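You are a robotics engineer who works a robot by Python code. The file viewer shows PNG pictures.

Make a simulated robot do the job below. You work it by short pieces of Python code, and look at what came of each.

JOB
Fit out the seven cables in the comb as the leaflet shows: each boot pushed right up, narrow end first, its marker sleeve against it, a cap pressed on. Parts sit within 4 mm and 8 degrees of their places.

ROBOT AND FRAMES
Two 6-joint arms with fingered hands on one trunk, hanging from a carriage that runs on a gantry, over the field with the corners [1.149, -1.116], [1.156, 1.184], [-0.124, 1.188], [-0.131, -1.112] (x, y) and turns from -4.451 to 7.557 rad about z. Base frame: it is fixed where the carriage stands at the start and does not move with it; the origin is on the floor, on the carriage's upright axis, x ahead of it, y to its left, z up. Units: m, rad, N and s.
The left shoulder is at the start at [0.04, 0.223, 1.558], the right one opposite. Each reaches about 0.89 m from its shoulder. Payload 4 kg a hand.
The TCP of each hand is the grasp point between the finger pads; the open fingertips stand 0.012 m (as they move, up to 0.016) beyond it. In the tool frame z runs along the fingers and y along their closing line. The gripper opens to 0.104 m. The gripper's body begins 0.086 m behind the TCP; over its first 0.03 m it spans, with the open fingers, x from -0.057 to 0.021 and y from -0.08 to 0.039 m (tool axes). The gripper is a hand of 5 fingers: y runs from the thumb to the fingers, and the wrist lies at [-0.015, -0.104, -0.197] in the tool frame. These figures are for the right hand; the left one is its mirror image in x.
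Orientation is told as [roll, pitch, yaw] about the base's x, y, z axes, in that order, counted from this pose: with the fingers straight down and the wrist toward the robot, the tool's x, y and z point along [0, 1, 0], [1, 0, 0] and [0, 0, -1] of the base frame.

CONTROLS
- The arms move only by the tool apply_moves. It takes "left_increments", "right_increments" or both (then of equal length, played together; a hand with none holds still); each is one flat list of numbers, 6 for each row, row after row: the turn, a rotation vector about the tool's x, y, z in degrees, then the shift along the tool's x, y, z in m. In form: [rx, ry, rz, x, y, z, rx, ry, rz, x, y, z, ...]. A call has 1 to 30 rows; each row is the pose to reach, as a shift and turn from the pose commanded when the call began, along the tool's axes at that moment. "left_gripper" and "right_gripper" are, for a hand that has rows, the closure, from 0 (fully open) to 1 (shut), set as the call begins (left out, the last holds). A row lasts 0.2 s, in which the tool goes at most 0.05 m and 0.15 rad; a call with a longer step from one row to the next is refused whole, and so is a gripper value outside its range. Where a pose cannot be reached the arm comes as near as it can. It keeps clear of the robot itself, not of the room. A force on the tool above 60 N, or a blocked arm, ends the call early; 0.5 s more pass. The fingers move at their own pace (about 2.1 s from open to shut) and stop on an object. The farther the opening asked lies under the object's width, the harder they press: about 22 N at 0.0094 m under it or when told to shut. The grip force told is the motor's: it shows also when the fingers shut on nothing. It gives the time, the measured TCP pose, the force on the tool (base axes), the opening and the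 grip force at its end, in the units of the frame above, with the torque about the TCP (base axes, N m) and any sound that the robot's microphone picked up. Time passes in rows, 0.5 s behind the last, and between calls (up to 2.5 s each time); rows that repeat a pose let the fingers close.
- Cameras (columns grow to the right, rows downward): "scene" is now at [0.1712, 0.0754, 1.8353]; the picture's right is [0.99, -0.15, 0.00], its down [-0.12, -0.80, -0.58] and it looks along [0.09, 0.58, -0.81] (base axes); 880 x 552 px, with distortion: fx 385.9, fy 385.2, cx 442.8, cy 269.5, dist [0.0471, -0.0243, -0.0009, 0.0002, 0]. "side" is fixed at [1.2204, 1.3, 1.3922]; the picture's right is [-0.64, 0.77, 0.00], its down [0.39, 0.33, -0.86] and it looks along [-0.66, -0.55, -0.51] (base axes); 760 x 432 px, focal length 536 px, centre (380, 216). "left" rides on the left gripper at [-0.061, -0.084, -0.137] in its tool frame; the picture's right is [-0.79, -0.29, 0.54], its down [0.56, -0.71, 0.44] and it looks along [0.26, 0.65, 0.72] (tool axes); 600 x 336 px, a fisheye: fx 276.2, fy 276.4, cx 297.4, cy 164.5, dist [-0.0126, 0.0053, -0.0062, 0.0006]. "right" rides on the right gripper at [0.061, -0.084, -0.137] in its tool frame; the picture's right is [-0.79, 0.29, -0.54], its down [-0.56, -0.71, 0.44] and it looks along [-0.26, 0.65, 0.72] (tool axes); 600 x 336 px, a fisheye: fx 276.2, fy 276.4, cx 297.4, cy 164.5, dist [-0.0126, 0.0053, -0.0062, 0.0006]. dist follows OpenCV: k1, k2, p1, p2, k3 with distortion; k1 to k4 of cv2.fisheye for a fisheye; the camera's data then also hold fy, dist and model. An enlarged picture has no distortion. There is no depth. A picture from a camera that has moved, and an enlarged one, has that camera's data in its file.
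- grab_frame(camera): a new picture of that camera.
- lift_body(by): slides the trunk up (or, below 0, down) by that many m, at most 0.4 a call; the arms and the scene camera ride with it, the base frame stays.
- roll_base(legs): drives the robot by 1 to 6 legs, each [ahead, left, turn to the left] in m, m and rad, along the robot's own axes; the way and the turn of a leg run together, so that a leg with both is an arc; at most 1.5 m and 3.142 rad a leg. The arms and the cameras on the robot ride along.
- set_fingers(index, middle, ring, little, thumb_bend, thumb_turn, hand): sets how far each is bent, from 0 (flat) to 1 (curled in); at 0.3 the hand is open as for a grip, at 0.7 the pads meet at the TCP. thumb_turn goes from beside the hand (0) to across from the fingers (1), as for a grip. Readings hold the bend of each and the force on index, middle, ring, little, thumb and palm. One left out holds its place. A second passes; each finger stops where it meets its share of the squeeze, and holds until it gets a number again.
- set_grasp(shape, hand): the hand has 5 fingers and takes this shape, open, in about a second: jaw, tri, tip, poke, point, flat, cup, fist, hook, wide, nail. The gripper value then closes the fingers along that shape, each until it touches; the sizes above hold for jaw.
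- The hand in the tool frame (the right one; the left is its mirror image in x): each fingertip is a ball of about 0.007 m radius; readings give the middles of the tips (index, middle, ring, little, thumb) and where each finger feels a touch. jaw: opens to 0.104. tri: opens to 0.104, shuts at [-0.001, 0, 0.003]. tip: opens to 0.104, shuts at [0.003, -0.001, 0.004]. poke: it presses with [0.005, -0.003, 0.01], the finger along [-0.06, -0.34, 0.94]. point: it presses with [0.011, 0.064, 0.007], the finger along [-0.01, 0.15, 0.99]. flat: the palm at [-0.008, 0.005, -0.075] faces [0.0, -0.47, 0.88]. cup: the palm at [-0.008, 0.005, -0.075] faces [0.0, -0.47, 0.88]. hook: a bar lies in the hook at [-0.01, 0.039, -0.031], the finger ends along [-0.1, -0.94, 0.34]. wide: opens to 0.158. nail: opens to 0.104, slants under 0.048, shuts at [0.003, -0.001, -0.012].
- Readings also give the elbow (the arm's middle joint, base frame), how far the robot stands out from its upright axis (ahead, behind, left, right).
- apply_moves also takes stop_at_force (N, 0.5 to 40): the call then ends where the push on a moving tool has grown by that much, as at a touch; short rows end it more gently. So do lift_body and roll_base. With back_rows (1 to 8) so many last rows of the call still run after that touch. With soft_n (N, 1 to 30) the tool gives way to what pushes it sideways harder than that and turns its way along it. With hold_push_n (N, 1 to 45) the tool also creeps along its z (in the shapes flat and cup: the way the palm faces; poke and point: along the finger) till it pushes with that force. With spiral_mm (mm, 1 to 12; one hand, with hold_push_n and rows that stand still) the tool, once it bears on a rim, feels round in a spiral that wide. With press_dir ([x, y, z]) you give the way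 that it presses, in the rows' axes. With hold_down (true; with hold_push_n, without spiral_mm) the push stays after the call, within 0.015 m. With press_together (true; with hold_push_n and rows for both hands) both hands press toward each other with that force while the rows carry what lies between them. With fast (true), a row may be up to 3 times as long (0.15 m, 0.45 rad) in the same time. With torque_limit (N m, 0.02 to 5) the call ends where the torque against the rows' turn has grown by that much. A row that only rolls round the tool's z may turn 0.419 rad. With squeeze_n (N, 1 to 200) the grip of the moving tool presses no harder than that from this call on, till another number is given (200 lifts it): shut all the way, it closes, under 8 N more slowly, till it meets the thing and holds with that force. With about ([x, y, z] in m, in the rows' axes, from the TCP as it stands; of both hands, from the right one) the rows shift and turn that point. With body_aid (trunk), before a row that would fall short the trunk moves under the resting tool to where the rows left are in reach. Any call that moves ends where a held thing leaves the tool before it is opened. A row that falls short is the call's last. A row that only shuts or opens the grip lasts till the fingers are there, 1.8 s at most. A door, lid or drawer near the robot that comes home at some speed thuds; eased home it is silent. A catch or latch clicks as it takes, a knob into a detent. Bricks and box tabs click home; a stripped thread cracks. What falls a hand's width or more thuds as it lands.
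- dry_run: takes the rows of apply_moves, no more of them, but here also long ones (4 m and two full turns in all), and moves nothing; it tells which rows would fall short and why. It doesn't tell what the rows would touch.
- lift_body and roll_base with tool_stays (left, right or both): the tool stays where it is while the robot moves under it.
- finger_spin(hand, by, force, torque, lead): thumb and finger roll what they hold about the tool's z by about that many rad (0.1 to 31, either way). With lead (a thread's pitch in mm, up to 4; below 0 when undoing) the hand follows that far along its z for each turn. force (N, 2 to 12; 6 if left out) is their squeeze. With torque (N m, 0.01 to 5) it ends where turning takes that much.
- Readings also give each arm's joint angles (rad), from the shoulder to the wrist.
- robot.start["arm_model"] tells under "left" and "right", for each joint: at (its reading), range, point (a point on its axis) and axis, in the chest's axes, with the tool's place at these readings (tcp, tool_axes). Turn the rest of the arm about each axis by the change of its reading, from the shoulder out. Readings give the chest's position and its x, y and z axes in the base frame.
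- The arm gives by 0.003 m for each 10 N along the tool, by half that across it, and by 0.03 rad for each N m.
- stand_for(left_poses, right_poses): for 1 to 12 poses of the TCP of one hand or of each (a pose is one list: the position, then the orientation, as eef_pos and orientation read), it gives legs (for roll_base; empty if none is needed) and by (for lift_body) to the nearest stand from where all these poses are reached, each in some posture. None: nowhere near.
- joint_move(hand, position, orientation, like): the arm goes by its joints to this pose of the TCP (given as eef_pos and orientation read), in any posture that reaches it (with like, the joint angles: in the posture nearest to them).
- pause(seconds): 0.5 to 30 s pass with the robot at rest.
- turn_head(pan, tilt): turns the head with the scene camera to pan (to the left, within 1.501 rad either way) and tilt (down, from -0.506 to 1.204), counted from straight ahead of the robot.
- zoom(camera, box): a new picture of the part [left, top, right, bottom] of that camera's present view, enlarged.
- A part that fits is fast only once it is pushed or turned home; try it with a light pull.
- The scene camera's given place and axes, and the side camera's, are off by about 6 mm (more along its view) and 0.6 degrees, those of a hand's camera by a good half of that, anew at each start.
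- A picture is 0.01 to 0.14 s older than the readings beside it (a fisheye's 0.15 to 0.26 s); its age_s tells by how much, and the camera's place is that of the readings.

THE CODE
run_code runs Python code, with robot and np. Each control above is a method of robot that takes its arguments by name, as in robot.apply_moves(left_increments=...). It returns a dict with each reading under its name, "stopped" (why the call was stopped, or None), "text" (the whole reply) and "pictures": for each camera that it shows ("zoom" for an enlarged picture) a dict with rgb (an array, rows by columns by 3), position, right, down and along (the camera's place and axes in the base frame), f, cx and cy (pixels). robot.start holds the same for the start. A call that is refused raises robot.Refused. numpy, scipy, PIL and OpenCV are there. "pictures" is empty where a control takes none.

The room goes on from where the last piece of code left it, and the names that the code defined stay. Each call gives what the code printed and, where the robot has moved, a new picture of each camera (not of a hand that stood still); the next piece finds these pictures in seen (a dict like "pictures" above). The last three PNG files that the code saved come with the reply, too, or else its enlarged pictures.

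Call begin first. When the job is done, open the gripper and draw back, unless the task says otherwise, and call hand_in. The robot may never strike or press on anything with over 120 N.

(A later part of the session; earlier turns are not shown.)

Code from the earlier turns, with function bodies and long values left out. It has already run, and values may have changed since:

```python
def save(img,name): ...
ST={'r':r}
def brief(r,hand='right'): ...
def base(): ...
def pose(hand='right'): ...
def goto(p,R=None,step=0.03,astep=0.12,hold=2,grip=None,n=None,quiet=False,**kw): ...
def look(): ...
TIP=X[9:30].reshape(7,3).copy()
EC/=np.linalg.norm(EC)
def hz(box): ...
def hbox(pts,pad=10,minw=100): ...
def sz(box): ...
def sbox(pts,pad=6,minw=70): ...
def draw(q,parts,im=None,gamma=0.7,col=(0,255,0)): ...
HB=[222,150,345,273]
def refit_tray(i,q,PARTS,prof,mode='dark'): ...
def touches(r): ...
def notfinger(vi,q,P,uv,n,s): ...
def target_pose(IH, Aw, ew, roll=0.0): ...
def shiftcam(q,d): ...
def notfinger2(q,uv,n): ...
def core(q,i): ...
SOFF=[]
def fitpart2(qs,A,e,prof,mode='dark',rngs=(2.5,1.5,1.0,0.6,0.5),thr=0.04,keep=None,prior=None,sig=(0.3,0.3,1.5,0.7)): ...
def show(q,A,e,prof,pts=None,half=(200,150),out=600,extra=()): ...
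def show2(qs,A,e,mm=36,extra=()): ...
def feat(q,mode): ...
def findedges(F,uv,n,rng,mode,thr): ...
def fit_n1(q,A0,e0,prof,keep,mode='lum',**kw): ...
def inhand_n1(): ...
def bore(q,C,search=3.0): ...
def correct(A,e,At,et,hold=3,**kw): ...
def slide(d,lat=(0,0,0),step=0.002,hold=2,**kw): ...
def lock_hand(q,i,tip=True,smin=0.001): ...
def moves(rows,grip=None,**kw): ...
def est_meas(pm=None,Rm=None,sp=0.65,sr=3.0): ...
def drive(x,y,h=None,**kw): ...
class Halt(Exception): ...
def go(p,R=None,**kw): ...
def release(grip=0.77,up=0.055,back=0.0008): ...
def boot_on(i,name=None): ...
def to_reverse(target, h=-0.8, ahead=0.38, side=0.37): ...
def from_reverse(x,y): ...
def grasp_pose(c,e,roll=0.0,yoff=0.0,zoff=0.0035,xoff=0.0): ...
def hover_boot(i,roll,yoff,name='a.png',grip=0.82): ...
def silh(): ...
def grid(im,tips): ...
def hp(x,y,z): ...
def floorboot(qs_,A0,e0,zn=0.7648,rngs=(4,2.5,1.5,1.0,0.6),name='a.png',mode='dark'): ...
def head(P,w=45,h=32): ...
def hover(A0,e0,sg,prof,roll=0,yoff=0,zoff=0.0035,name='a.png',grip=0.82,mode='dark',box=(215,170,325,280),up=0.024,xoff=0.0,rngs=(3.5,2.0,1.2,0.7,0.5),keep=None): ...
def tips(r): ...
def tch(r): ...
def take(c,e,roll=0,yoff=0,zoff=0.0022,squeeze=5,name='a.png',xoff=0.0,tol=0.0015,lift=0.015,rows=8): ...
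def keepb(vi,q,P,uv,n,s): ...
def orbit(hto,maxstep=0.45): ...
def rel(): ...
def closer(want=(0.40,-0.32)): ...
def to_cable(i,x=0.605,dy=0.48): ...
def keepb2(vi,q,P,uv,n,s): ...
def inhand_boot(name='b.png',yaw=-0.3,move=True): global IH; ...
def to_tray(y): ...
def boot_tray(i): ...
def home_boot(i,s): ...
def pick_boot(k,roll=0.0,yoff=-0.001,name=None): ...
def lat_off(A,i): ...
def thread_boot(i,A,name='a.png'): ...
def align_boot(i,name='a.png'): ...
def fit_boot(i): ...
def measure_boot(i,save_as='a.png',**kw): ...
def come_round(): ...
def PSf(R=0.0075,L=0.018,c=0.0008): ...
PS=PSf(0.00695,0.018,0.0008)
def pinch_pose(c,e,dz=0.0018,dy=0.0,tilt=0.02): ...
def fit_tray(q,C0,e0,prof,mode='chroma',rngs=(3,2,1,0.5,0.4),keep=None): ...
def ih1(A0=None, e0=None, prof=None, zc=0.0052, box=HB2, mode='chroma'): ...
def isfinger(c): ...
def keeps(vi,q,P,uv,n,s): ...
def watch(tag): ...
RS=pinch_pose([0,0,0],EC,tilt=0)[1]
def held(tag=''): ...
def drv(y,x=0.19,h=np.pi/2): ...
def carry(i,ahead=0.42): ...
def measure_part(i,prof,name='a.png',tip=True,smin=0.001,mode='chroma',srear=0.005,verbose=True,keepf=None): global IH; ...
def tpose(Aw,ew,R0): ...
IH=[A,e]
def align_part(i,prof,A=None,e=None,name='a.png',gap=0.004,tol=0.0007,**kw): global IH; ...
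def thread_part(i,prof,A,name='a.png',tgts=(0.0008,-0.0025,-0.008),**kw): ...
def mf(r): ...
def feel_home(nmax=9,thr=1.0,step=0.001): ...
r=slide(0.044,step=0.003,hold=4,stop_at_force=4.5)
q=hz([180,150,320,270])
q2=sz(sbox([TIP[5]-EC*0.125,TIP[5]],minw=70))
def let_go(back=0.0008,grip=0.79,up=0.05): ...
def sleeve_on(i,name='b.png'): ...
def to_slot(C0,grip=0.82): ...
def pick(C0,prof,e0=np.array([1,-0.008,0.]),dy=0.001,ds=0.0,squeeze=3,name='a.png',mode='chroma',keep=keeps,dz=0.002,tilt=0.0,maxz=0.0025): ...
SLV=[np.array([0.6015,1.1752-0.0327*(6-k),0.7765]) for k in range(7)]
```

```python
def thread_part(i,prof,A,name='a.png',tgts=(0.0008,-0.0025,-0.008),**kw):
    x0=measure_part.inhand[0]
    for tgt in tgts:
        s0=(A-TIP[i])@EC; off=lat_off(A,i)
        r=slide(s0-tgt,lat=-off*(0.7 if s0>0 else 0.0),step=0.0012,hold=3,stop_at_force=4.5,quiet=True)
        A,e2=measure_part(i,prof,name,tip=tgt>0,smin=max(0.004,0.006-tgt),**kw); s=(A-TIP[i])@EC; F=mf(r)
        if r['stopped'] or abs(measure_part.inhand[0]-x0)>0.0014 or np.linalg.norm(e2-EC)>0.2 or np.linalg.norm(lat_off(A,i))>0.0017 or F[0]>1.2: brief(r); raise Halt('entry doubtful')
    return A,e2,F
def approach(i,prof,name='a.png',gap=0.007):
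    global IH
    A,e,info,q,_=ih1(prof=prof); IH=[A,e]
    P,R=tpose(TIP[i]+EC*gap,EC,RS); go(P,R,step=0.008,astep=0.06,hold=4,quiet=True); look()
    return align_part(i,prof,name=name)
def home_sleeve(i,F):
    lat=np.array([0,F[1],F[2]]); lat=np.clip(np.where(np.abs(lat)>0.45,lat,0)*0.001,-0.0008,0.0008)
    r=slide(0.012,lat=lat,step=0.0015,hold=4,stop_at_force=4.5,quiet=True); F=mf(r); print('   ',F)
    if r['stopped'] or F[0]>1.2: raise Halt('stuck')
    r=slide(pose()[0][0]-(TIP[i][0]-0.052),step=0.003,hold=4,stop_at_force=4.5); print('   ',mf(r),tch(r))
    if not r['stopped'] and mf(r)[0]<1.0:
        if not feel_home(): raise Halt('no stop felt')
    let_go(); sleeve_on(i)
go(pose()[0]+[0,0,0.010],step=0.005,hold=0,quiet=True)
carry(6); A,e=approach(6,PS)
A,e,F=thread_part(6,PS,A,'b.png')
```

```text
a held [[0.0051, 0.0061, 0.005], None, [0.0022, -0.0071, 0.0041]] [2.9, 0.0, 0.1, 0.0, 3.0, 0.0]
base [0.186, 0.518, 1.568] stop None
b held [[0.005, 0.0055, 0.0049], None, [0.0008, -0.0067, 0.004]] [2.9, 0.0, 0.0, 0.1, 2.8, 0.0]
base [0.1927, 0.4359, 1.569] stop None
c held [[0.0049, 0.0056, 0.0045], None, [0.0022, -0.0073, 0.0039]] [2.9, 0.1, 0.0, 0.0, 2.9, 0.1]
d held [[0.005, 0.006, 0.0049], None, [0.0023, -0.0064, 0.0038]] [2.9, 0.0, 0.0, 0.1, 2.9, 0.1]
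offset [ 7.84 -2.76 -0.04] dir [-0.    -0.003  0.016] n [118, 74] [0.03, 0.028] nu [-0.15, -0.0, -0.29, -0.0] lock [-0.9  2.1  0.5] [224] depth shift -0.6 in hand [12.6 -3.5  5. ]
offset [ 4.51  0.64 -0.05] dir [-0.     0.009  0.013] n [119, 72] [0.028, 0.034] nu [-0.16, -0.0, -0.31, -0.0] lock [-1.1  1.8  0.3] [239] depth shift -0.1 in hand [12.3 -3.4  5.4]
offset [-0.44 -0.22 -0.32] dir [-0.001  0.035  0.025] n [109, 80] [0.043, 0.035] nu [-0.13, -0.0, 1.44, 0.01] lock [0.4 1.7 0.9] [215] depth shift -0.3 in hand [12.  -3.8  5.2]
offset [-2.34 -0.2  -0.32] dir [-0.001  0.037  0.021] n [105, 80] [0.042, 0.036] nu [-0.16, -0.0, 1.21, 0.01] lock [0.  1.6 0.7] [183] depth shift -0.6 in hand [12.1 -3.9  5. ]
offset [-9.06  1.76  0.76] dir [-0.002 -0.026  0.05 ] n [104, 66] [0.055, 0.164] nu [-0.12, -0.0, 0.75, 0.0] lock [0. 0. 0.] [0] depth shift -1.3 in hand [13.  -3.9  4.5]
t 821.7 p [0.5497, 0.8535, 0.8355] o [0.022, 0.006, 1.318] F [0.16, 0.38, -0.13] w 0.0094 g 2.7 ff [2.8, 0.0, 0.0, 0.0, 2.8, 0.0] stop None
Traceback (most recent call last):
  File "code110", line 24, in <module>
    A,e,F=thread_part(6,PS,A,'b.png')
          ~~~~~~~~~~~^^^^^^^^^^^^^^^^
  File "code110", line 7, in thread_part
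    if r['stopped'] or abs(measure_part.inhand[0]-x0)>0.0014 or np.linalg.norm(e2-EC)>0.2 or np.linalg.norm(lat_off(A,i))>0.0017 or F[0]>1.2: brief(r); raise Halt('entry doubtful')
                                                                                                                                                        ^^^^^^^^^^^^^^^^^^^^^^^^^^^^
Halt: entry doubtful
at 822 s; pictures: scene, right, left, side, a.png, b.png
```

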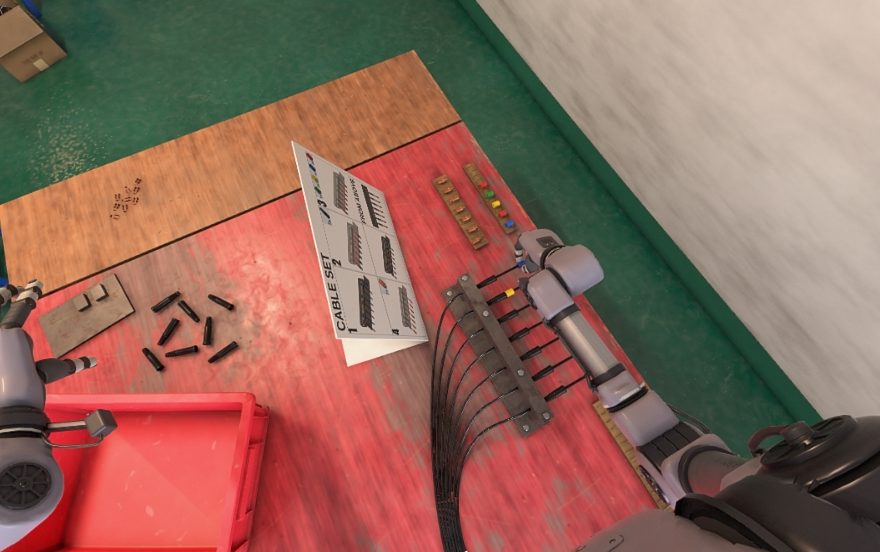

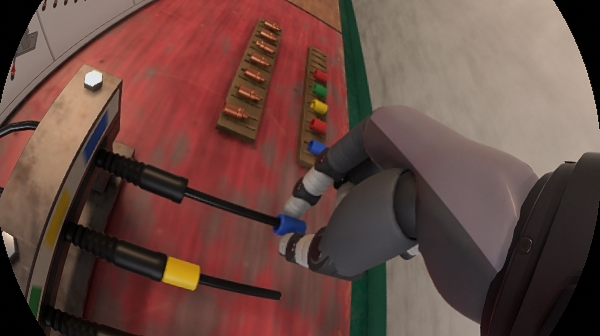

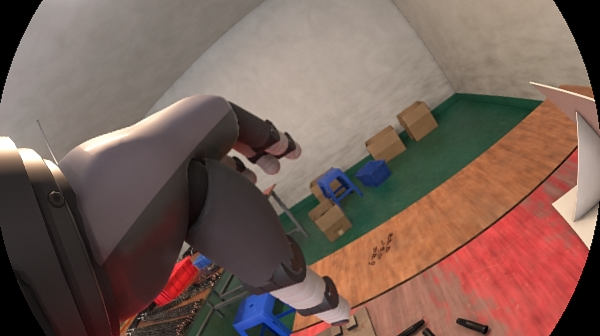

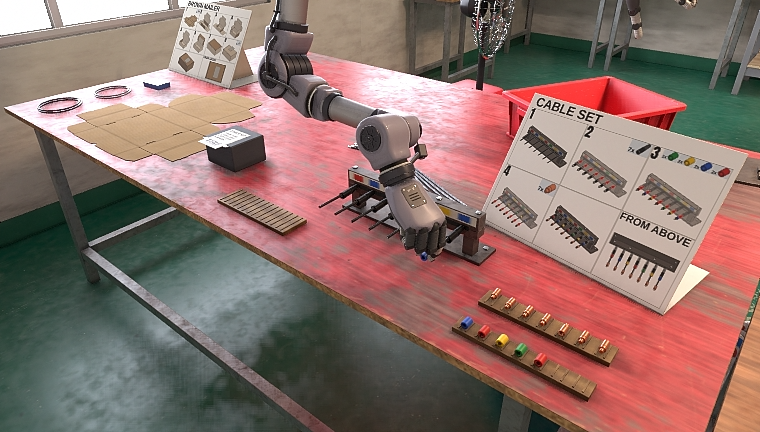

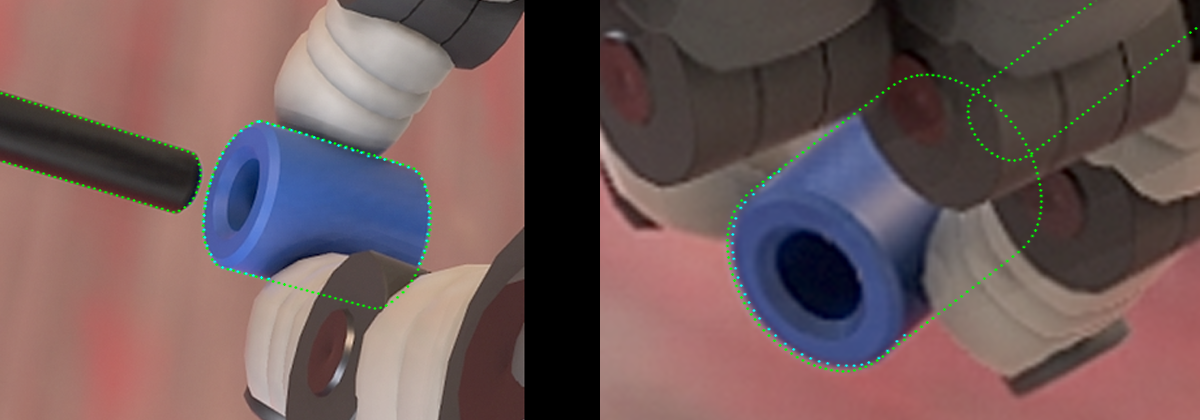

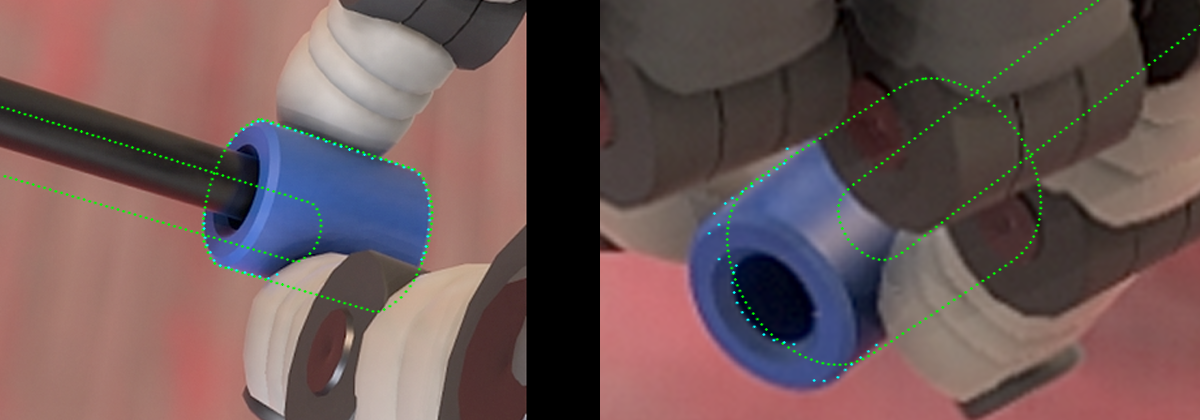

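```python
_lock_hand=lock_hand; LOCK={i:np.array([-0.0007,0.0003*i,0.0002]) for i in range(7)}
def lock_hand(q,i,tip=True,smin=0.001):
    d0=LOCK[i]; q2,d,info,e=_lock_hand(shiftcam(q,-d0),i,tip,smin)
    if info['n'][0]<30: raise Halt('no lock')
    if not tip: d=d-EC*(d@EC)/1.0*0; 
    dd=d0+d*1e-3
    if tip: LOCK[i]=dd
    return q2,dd*1e3,info,e
home_sleeve(6,mf(ST['r']))
```

```text
[-0.15  0.16 -0.28]
t 828.5 p [0.495, 0.8539, 0.8358] o [0.022, 0.006, 1.318] F [-0.26, -0.13, 0.33] w 0.0094 g 3.1 ff [2.6, 0.0, 0.0, 0.0, 2.7, 0.0] stop None
    [-0.26 -0.13  0.33] [[0.0047, 0.0062, 0.0053], None, [0.0008, -0.0073, 0.0038]]
   x 0.4931 [ 0.08  0.31 -0.12] 2.9 2.4
   x 0.4920 [-0.06  0.13  0.01] 2.6 2.7
   x 0.4909 [ 0.15  0.21 -0.13] 2.8 2.8
   x 0.4899 [ 0.11 -0.03 -0.22] 2.8 2.8
   x 0.4890 [0.4  0.36 0.13] 2.8 2.3
   x 0.4882 [1.01 0.02 0.25] 2.6 2.6
   open [0.1, 0.0, 0.0, 0.1, 0.0, 0.0]
sleeve on 6 [-65.5   0.3  -0.5] [163] [0.047]
at 842 s; pictures: scene, right, side, b.png
```

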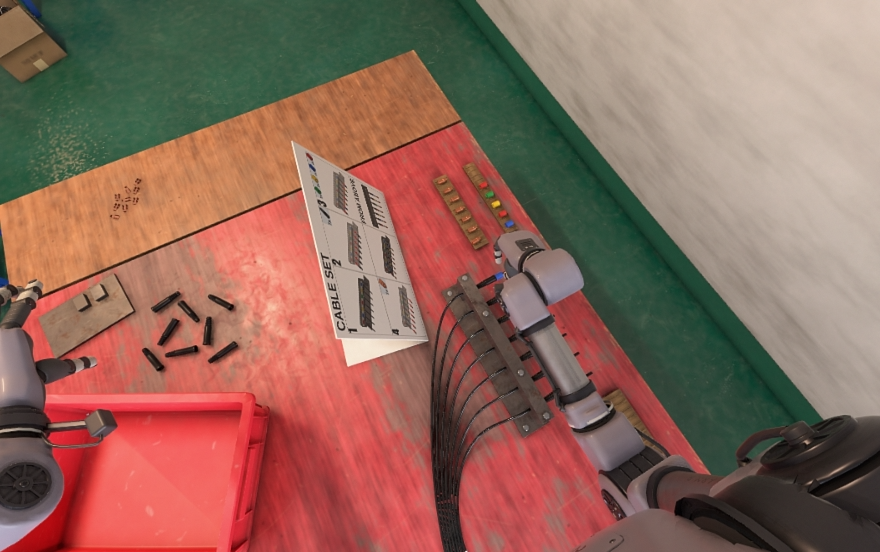

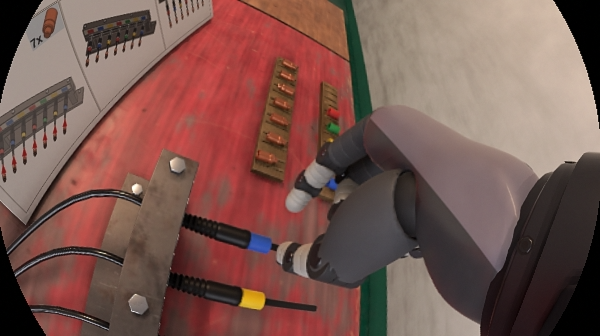

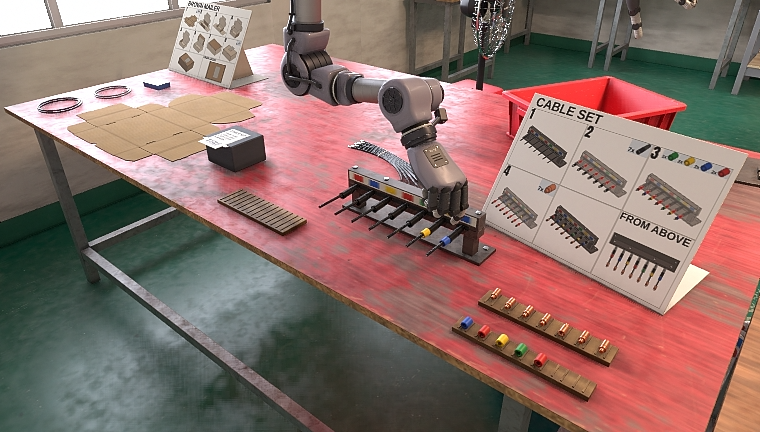

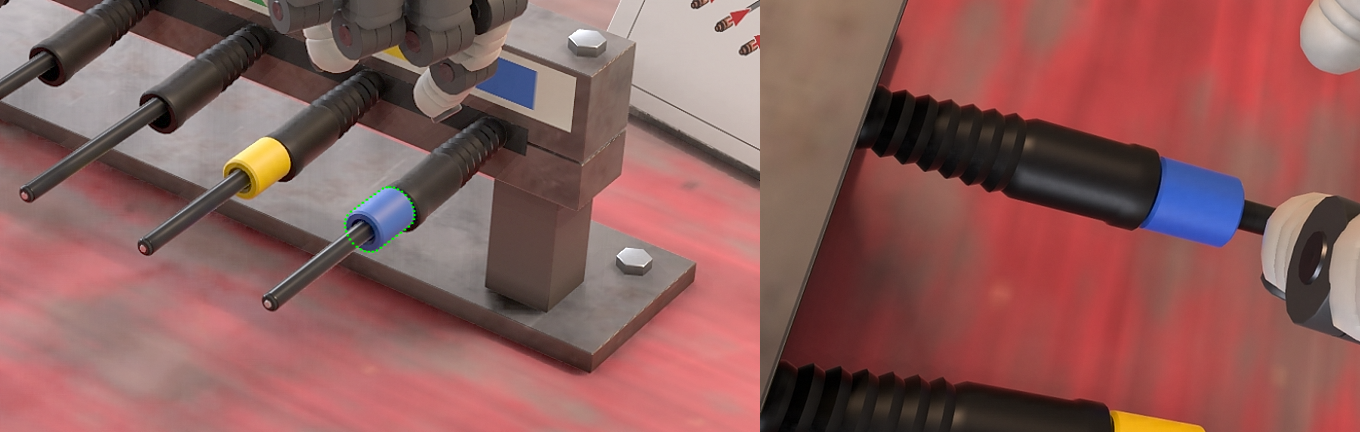

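```python
def let_go(back=0.0003,grip=0.79,up=0.05):
    if back: goto(pose()[0]+EC*back,hold=2,quiet=True)
    r=moves([[0]*6]*5,grip=grip); print('   open',r['right_finger forces'])
    go(pose()[0]+[0,0,0.02],step=0.005,hold=0,quiet=True); go(pose()[0]+[0,0,up-0.02],step=0.015,hold=2,quiet=True)
def fetch_sleeve(k,i):
    to_slot(SLV[k]); pick(SLV[k],PS,name='c.png')
    t=tch(ST['r'])
    if (t[0][2]+t[2][2])/2>0.0053: raise Halt('shallow grip')
    go(pose()[0]+[0,0,0.010],step=0.005,hold=0,quiet=True)
    carry(i); return approach(i,PS)
A,e=fetch_sleeve(4,3)
```

```text
base [0.1918, 0.6861, 1.567] stop None
found [ 0.  -0.3 -0. ] [ 1.     -0.0032  0.0001] [109] [0.017]
t 851.4 p [0.6054, 1.1106, 0.7817] o [-0.004, 0.0, 1.312] F [0.47, 0.07, 4.65] w 0.0171 g 0.0 ff [0.5, 0.0, 0.0, 0.0, 0.0, 0.1] stop stopped in row 15 (right hand): the force on the tool changed by as much as was asked; the commanded pose now lies on the row's line, as far along as the tool got
    [[0.0115, 0.0159, 0.0123], None, None] above plan -0.3
t 854.1 p [0.6055, 1.1102, 0.7821] o [-0.004, 0.0, 1.312] F [-0.33, -0.51, 2.16] w 0.0036 g 3.2 ff [6.0, 0.1, 0.1, 0.1, 5.1, 0.0] stop None
    [[0.0066, 0.0072, 0.0084], None, [0.0007, -0.0093, 0.0038]]
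t 855.8 p [0.6057, 1.1111, 0.7874] o [-0.004, 0.0, 1.312] F [0.13, 0.05, 0.2] w 0.0045 g 2.5 ff [4.1, 0.1, 0.0, 0.0, 4.3, 0.0] stop None
lifted held [[0.0054, 0.0043, 0.0061], None, [0.0007, -0.0091, 0.0044]] [4.1, 0.1, 0.0, 0.0, 4.3, 0.0]
a held [[0.0052, 0.0037, 0.006], None, [0.001, -0.0092, 0.0046]] [4.2, 0.1, 0.2, 0.0, 4.3, 0.1]
base [0.1917, 0.5131, 1.565] stop None
b held [[0.0048, 0.0045, 0.0059], None, [0.0017, -0.0085, 0.0044]] [4.0, 0.0, 0.1, 0.0, 4.4, 0.1]
base [0.1853, 0.2892, 1.57] stop None
c held [[0.0052, 0.0045, 0.0061], None, [0.0012, -0.0087, 0.0046]] [4.3, 0.1, 0.1, 0.1, 4.6, 0.0]
d held [[0.0044, 0.0051, 0.0058], None, [0.001, -0.0088, 0.004]] [4.3, 0.0, 0.1, 0.0, 4.4, 0.0]
offset [ 8.   -0.21 -0.52] dir [-0.     0.013 -0.026] n [116, 67] [0.027, 0.025] nu [-0.18, -0.0, -0.62, -0.0] lock [-0.8  0.5 -0. ] [217] depth shift 0.9 in hand [12.4 -5.1  6.2]
at 867 s; pictures: scene, right, left, side, c.png, a.png
```

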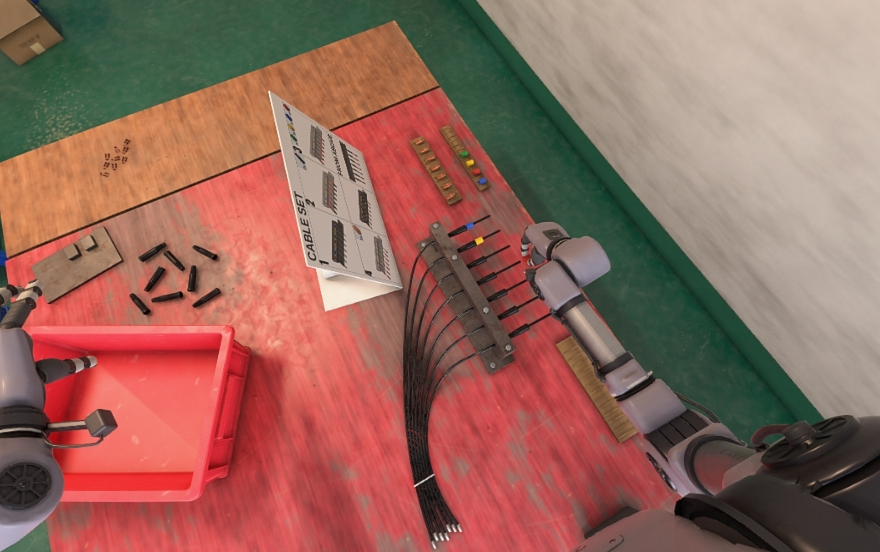

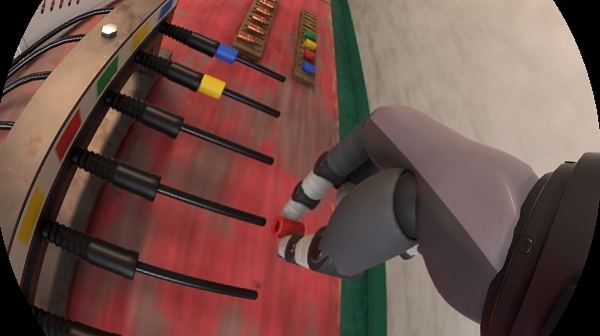

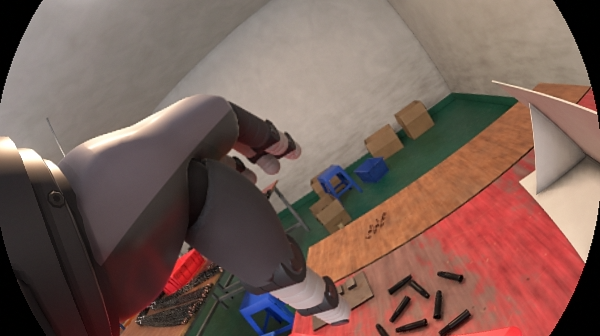

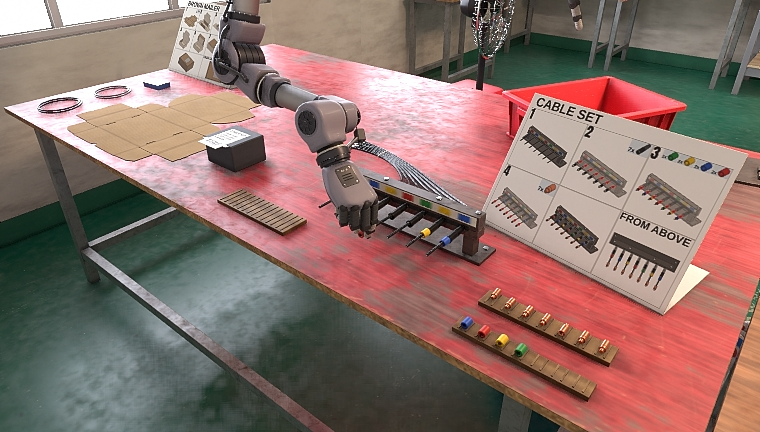

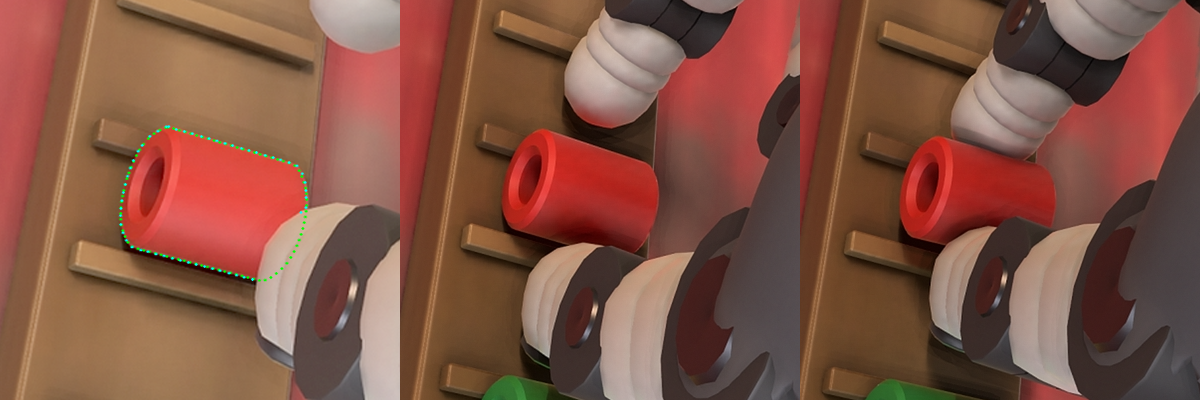

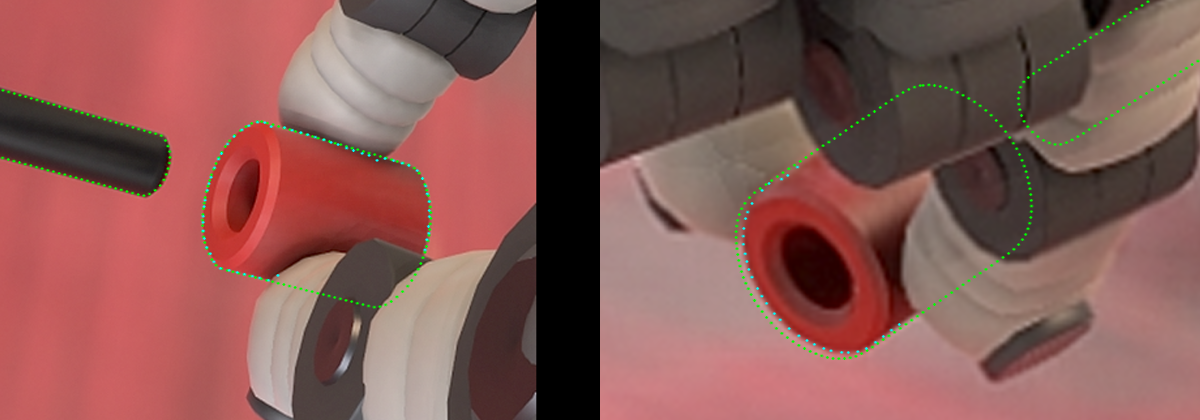

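```python
A,e,F=thread_part(3,PS,A,'a.png'); home_sleeve(3,F)
```

```text
offset [-1.06 -0.36 -1.02] dir [-0.     0.013 -0.025] n [103, 70] [0.041, 0.023] nu [-0.18, -0.0, 0.73, 0.0] lock [0.4 0.7 0.6] [239] depth shift 0.6 in hand [12.5 -5.3  5.9]
offset [-2.57  0.19 -0.66] dir [-0.     0.012 -0.025] n [103, 74] [0.045, 0.039] nu [-0.21, -0.0, 1.28, 0.01] lock [0.5 0.3 0.5] [186] depth shift 0.3 in hand [12.6 -5.4  5.7]
offset [-8.29 -0.21 -0.65] dir [-0.     0.002 -0.024] n [104, 71] [0.057, 0.028] nu [-0.22, -0.0, 1.28, 0.01] lock [0.5 0.9 0.8] [155] depth shift -0.2 in hand [12.9 -5.3  5.3]
    [-0.02 -0.17  0.11]
t 878.9 p [0.4924, 0.7188, 0.8356] o [0.032, 0.006, 1.3] F [0.04, -0.89, 0.13] w 0.0053 g 2.9 ff [4.3, 0.0, 0.0, 0.0, 4.9, 0.0] stop None
    [ 0.04 -0.89  0.13] [[0.005, 0.0055, 0.0064], None, [0.001, -0.0079, 0.0033]]
   x 0.4919 [ 0.28 -0.62 -0.08] 4.1 4.8
   x 0.4910 [ 0.   -0.2  -0.33] 4.5 4.5
   x 0.4901 [-0.12 -0.47  0.08] 4.2 4.8
   x 0.4892 [ 1.03 -0.93  0.03] 3.8 5.1
   open [0.0, 0.0, 0.0, 0.1, 0.0, 0.0]
sleeve on 3 [-66.4   0.3  -1.1] [154] [0.066]
at 890 s; pictures: scene, right, side, a.png, b.png
```

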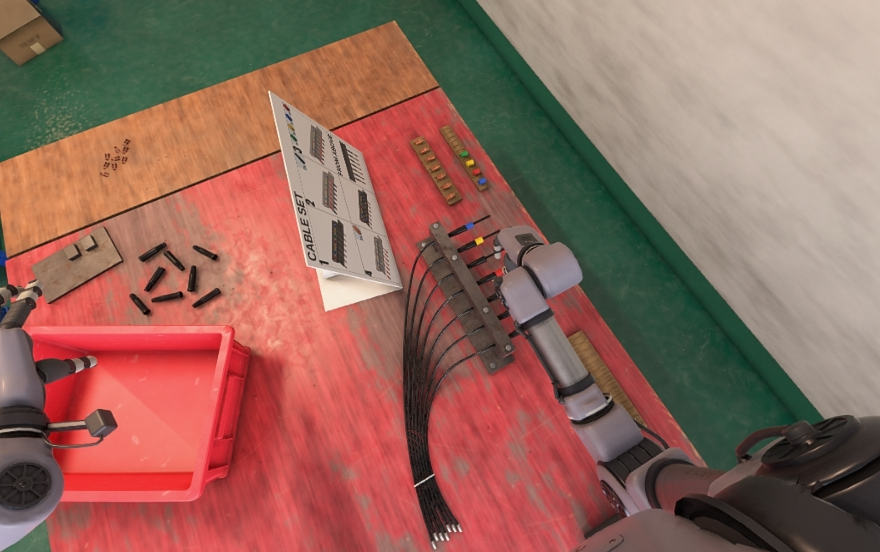

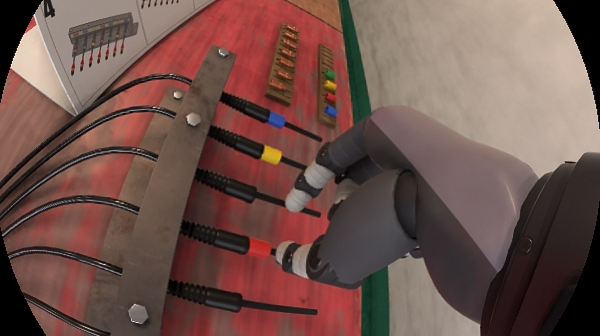

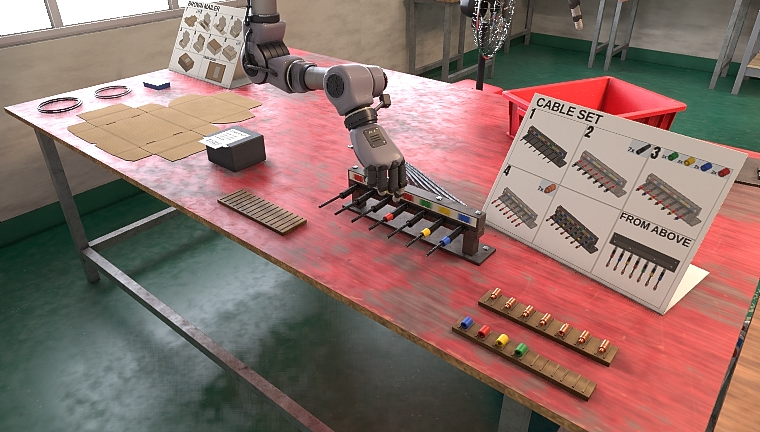

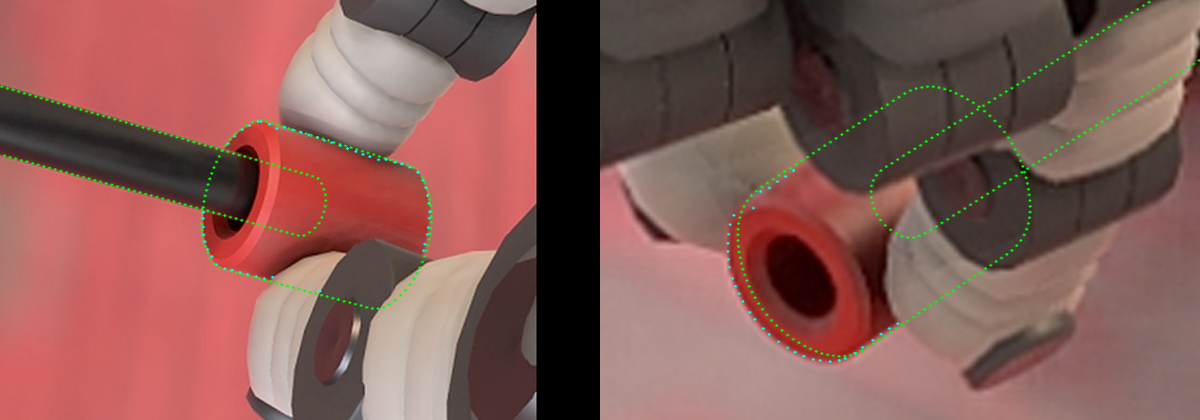

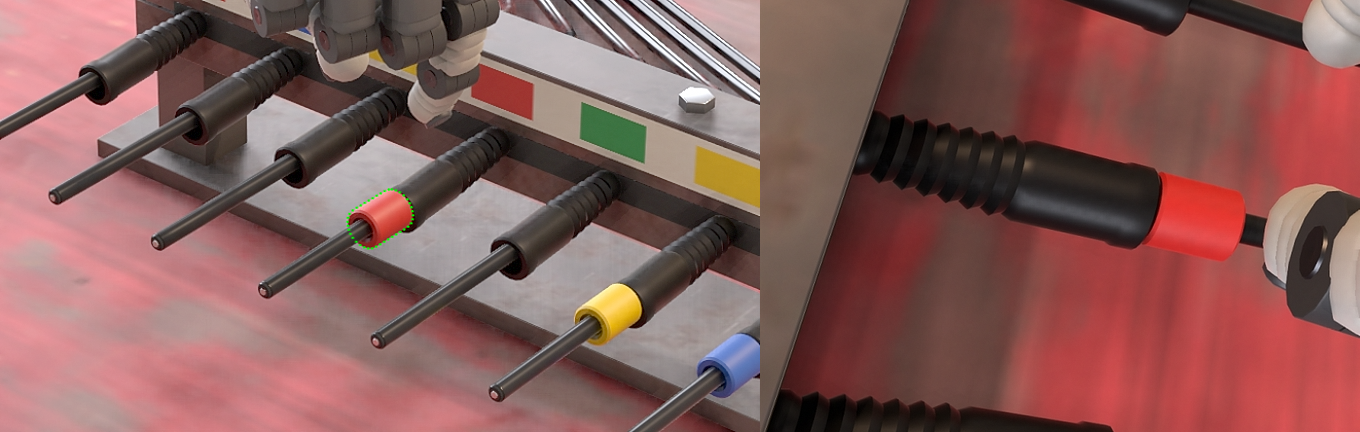

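```python
A,e=fetch_sleeve(3,4); A,e,F=thread_part(4,PS,A,'a.png'); home_sleeve(4,F)
```

```text
base [0.1911, 0.6591, 1.568] stop None
found [-0.7 -0.7 -0. ] [ 1.     -0.003   0.0001] [119] [0.016]
t 900.1 p [0.6047, 1.0772, 0.7827] o [0.003, -0.001, 1.311] F [-0.19, -0.55, 2.18] w 0.017 g 0.1 ff [0.6, 0.1, 0.0, 0.1, 2.2, 0.0] stop None
    [[0.0112, 0.0171, 0.0133], None, [0.0024, -0.0213, 0.0119]] above plan -0.7
t 902.3 p [0.6045, 1.0771, 0.7827] o [0.003, -0.001, 1.311] F [-0.37, -0.67, 2.4] w 0.0061 g 3.1 ff [3.9, 0.0, 0.1, 0.1, 5.4, 0.0] stop None
    [[0.0057, 0.0063, 0.0063], None, [0.0009, -0.0089, 0.0054]]
t 904.0 p [0.6043, 1.0774, 0.7865] o [0.003, -0.001, 1.311] F [0.18, 0.19, -0.35] w 0.0062 g 2.7 ff [3.6, 0.1, 0.0, 0.0, 3.6, 0.0] stop None
lifted held [[0.0045, 0.006, 0.0062], None, [0.0013, -0.0082, 0.0041]] [3.6, 0.1, 0.0, 0.0, 3.6, 0.0]
a held [[0.0054, 0.0056, 0.0057], None, [0.0008, -0.0079, 0.0037]] [3.5, 0.0, 0.0, 0.0, 3.6, 0.1]
base [0.1913, 0.518, 1.567] stop None
b held [[0.0046, 0.0066, 0.0055], None, [0.0015, -0.0084, 0.0037]] [3.4, 0.1, 0.0, 0.1, 3.5, 0.0]
base [0.1892, 0.3455, 1.57] stop None
c held [[0.0054, 0.0057, 0.0066], None, [0.0005, -0.0075, 0.0046]] [3.5, 0.0, 0.1, 0.0, 3.6, 0.0]
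d held [[0.0046, 0.0064, 0.006], None, [0.001, -0.008, 0.0038]] [3.5, 0.0, 0.0, 0.0, 3.6, 0.0]
offset [ 8.04 -0.25 -0.52] dir [-0.     0.001  0.003] n [118, 69] [0.023, 0.026] nu [-0.16, -0.0, -0.6, -0.0] lock [-0.6  0.6 -0. ] [226] depth shift 0.5 in hand [11.  -4.   5.9]
offset [ 2.4  -0.07 -0.93] dir [ 0.     0.001 -0.   ] n [103, 64] [0.025, 0.017] nu [-0.14, -0.0, -1.44, -0.01] lock [-1.5  1.  -0.3] [231] depth shift 1.3 in hand [10.7 -3.6  6.6]
offset [-3.16  0.23 -0.03] dir [-0.001 -0.033 -0.002] n [98, 67] [0.026, 0.028] nu [-0.15, -0.0, -1.08, -0.0] lock [-1.4  1.1 -0.2] [185] depth shift 0.8 in hand [11.3 -3.7  6.3]
offset [-8.44  0.48 -0.11] dir [-0.001 -0.03  -0.008] n [99, 65] [0.024, 0.027] nu [-0.16, -0.0, -0.9, -0.0] lock [-1.3  1.  -0.2] [153] depth shift 1.0 in hand [11.2 -3.6  6.4]
    [0.   0.45 0.05]
t 927.7 p [0.4934, 0.7623, 0.8357] o [0.031, 0.006, 1.279] F [-0.32, -0.12, 0.2] w 0.0048 g 2.2 ff [3.3, 0.1, 0.0, 0.0, 3.4, 0.0] stop None
    [-0.32 -0.12  0.2 ] [[0.0051, 0.0053, 0.006], None, [0.0014, -0.0076, 0.0045]]
   x 0.4927 [-0.13  0.09 -0.03] 3.3 3.4
   x 0.4916 [0.12 0.19 0.06] 3.2 3.4
   x 0.4906 [ 0.06  0.14 -0.31] 3.5 3.3
   x 0.4896 [ 0.04 -0.22 -0.34] 3.3 3.3
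   x 0.4885 [0.33 0.39 0.14] 3.6 3.2
   x 0.4875 [ 1.78  0.77 -0.3 ] 3.6 3.0
   open [0.0, 0.0, 0.1, 0.0, 0.0, 0.1]
sleeve on 4 [-66.1   0.3  -0.9] [155] [0.062]
at 941 s; pictures: scene, right, left, side, c.png, a.png, b.png
```

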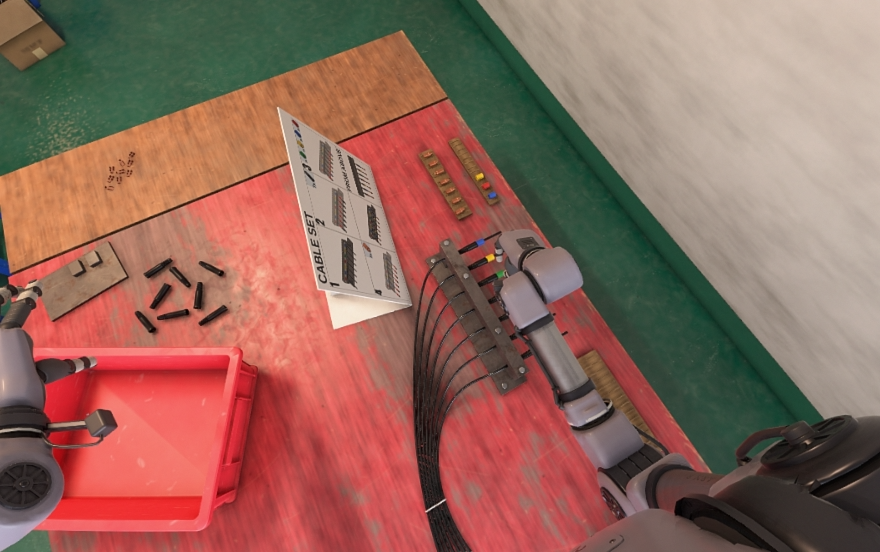

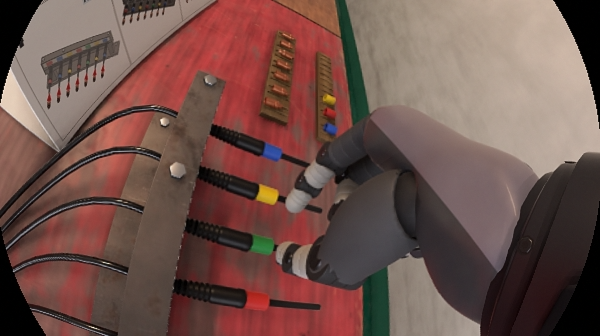

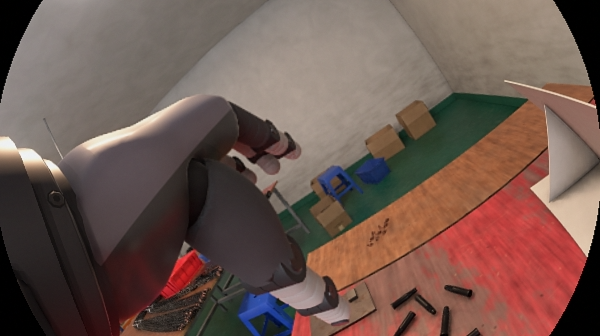

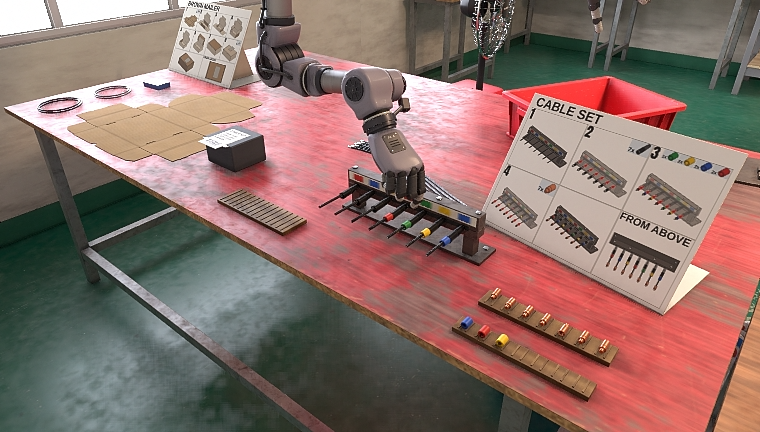

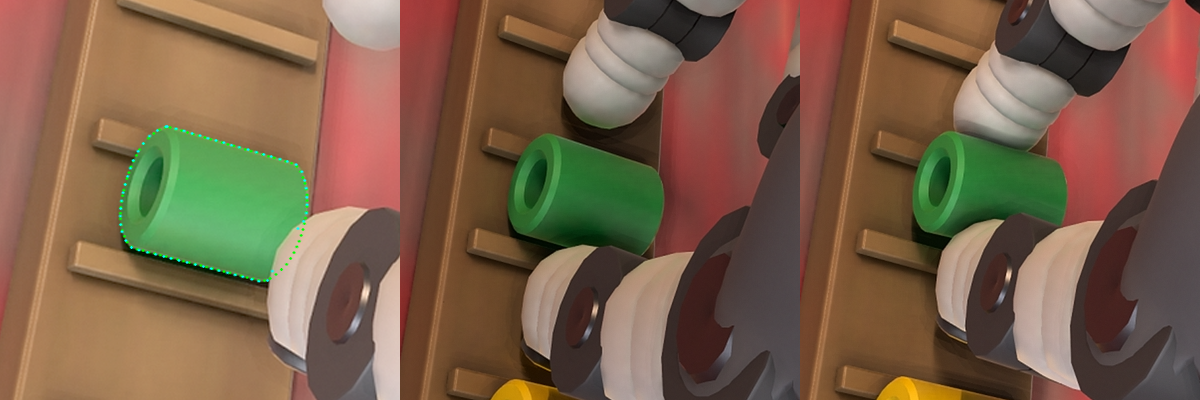

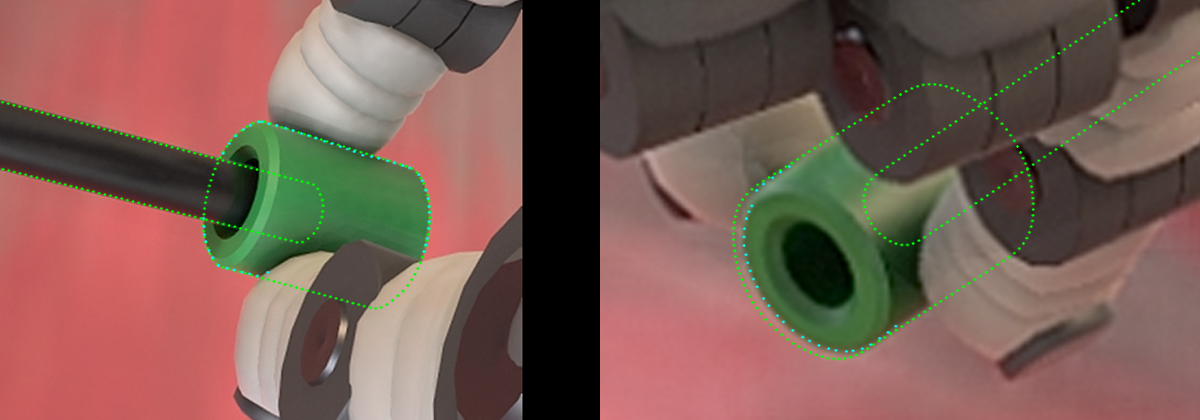

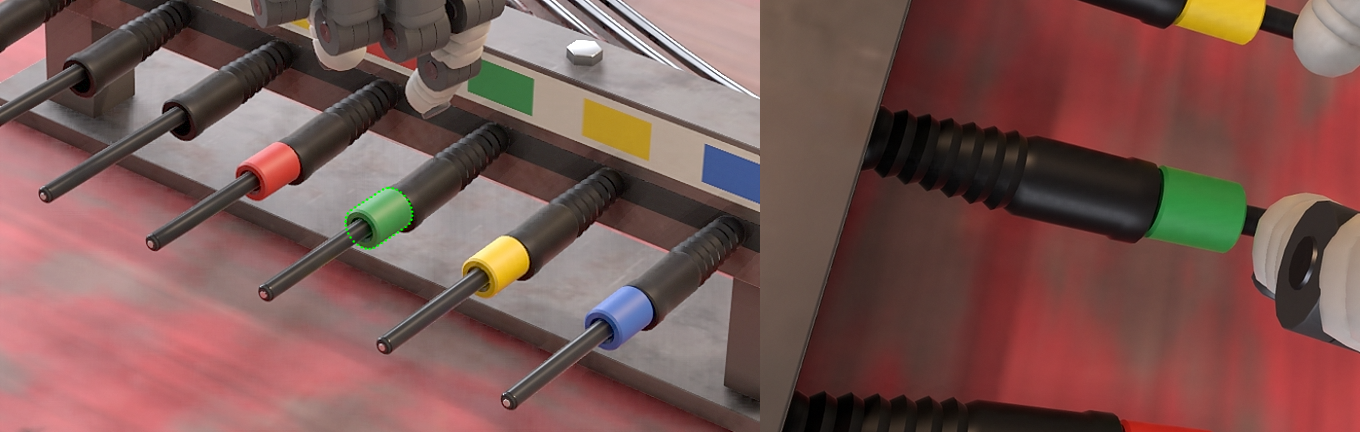

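```python
A,e=fetch_sleeve(2,2); A,e,F=thread_part(2,PS,A,'a.png'); home_sleeve(2,F)
```

```text
base [0.1917, 0.6267, 1.571] stop None
found [-0.7 -1.  -0. ] [ 1.     -0.0018  0.0002] [116] [0.044]
t 950.4 p [0.6053, 1.046, 0.7814] o [-0.006, 0.002, 1.313] F [0.15, -0.63, 1.55] w 0.0191 g 0.0 ff [0.1, 0.1, 0.1, 0.0, 2.0, 0.0] stop None
    [None, None, [0.0039, -0.0197, 0.0119]] above plan -0.9
t 953.0 p [0.6052, 1.0455, 0.7818] o [-0.006, 0.002, 1.313] F [-0.22, -1.38, 2.24] w 0.0064 g 2.8 ff [3.0, 0.0, 0.0, 0.1, 5.7, 0.1] stop None
    [[0.0053, 0.0051, 0.0049], None, [0.0011, -0.01, 0.006]]
t 954.7 p [0.6057, 1.0451, 0.7878] o [-0.006, 0.002, 1.313] F [-0.07, -0.14, -0.13] w 0.0064 g 3.3 ff [3.5, 0.0, 0.0, 0.0, 3.5, 0.0] stop None
lifted held [[0.0052, 0.006, 0.0046], None, [0.0009, -0.0064, 0.0054]] [3.5, 0.0, 0.0, 0.0, 3.5, 0.0]
a held [[0.0045, 0.0056, 0.005], None, [0.0005, -0.007, 0.0042]] [3.5, 0.0, 0.0, 0.0, 3.5, 0.0]
base [0.1895, 0.516, 1.573] stop None
b held [[0.0041, 0.0058, 0.0053], None, [0.0003, -0.0074, 0.0042]] [3.5, 0.1, 0.1, 0.0, 3.4, 0.0]
base [0.1923, 0.2513, 1.569] stop None
c held [[0.0048, 0.0061, 0.0048], None, [0.0003, -0.0073, 0.0045]] [3.5, 0.0, 0.0, 0.0, 3.6, 0.0]
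d held [[0.0051, 0.0061, 0.0051], None, [0.0007, -0.0071, 0.0045]] [3.4, 0.0, 0.1, 0.1, 3.6, 0.1]
offset [ 7.96 -0.42 -0.7 ] dir [-0.    -0.004  0.013] n [121, 68] [0.033, 0.027] nu [-0.17, -0.0, -0.73, -0.0] lock [-0.8  0.6  0.2] [224] depth shift 0.8 in hand [11.9 -3.7  6.1]
offset [5.09 0.37 0.34] dir [-0.    -0.004  0.017] n [120, 64] [0.031, 0.028] nu [-0.19, -0.0, -0.87, -0.0] lock [-1.6  0.4 -0.3] [236] depth shift 1.0 in hand [11.8 -3.6  6.3]
offset [-1.26 -0.04 -0.32] dir [-0.    -0.004  0.018] n [103, 73] [0.044, 0.034] nu [-0.17, -0.0, 0.82, 0.01] lock [0.1 0.4 0.5] [242] depth shift 0.3 in hand [12.1 -3.9  5.6]
offset [-3.09 -0.27 -0.43] dir [-0.001 -0.01   0.03 ] n [105, 74] [0.048, 0.047] nu [-0.18, -0.0, 1.4, 0.01] lock [0.5 0.3 0.7] [184] depth shift -0.0 in hand [12.2 -4.1  5.4]
offset [-7.41  0.18 -0.4 ] dir [-0.001 -0.012  0.029] n [105, 73] [0.047, 0.05] nu [-0.21, -0.0, 1.23, 0.01] lock [ 0.3 -0.1  0.4] [155] depth shift 0.3 in hand [12.2 -3.8  5.6]
    [ 0.17  0.41 -0.14]
t 978.5 p [0.4936, 0.6704, 0.8362] o [0.012, 0.005, 1.272] F [-0.01, -0.06, -0.23] w 0.0063 g 3.4 ff [3.4, 0.0, 0.1, 0.0, 3.5, 0.0] stop None
    [-0.01 -0.06 -0.23] [[0.0052, 0.0054, 0.005], None, [0.0018, -0.0075, 0.0046]]
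   x 0.4925 [ 0.28  0.25 -0.34] 3.4 3.4
   x 0.4917 [ 0.   -0.2   0.11] 3.4 3.4
   x 0.4907 [-0.26 -0.01  0.08] 3.4 3.5
   x 0.4898 [ 0.32  0.26 -0.11] 3.4 3.4
   x 0.4887 [ 0.12  0.13 -0.01] 3.4 3.4
   x 0.4879 [1.29 0.26 0.01] 3.3 3.4
   open [0.1, 0.1, 0.0, 0.1, 0.1, 0.1]
sleeve on 2 [-66.2   0.3  -0.8] [151] [0.076]
at 992 s; pictures: scene, right, left, side, c.png, a.png, b.png
```

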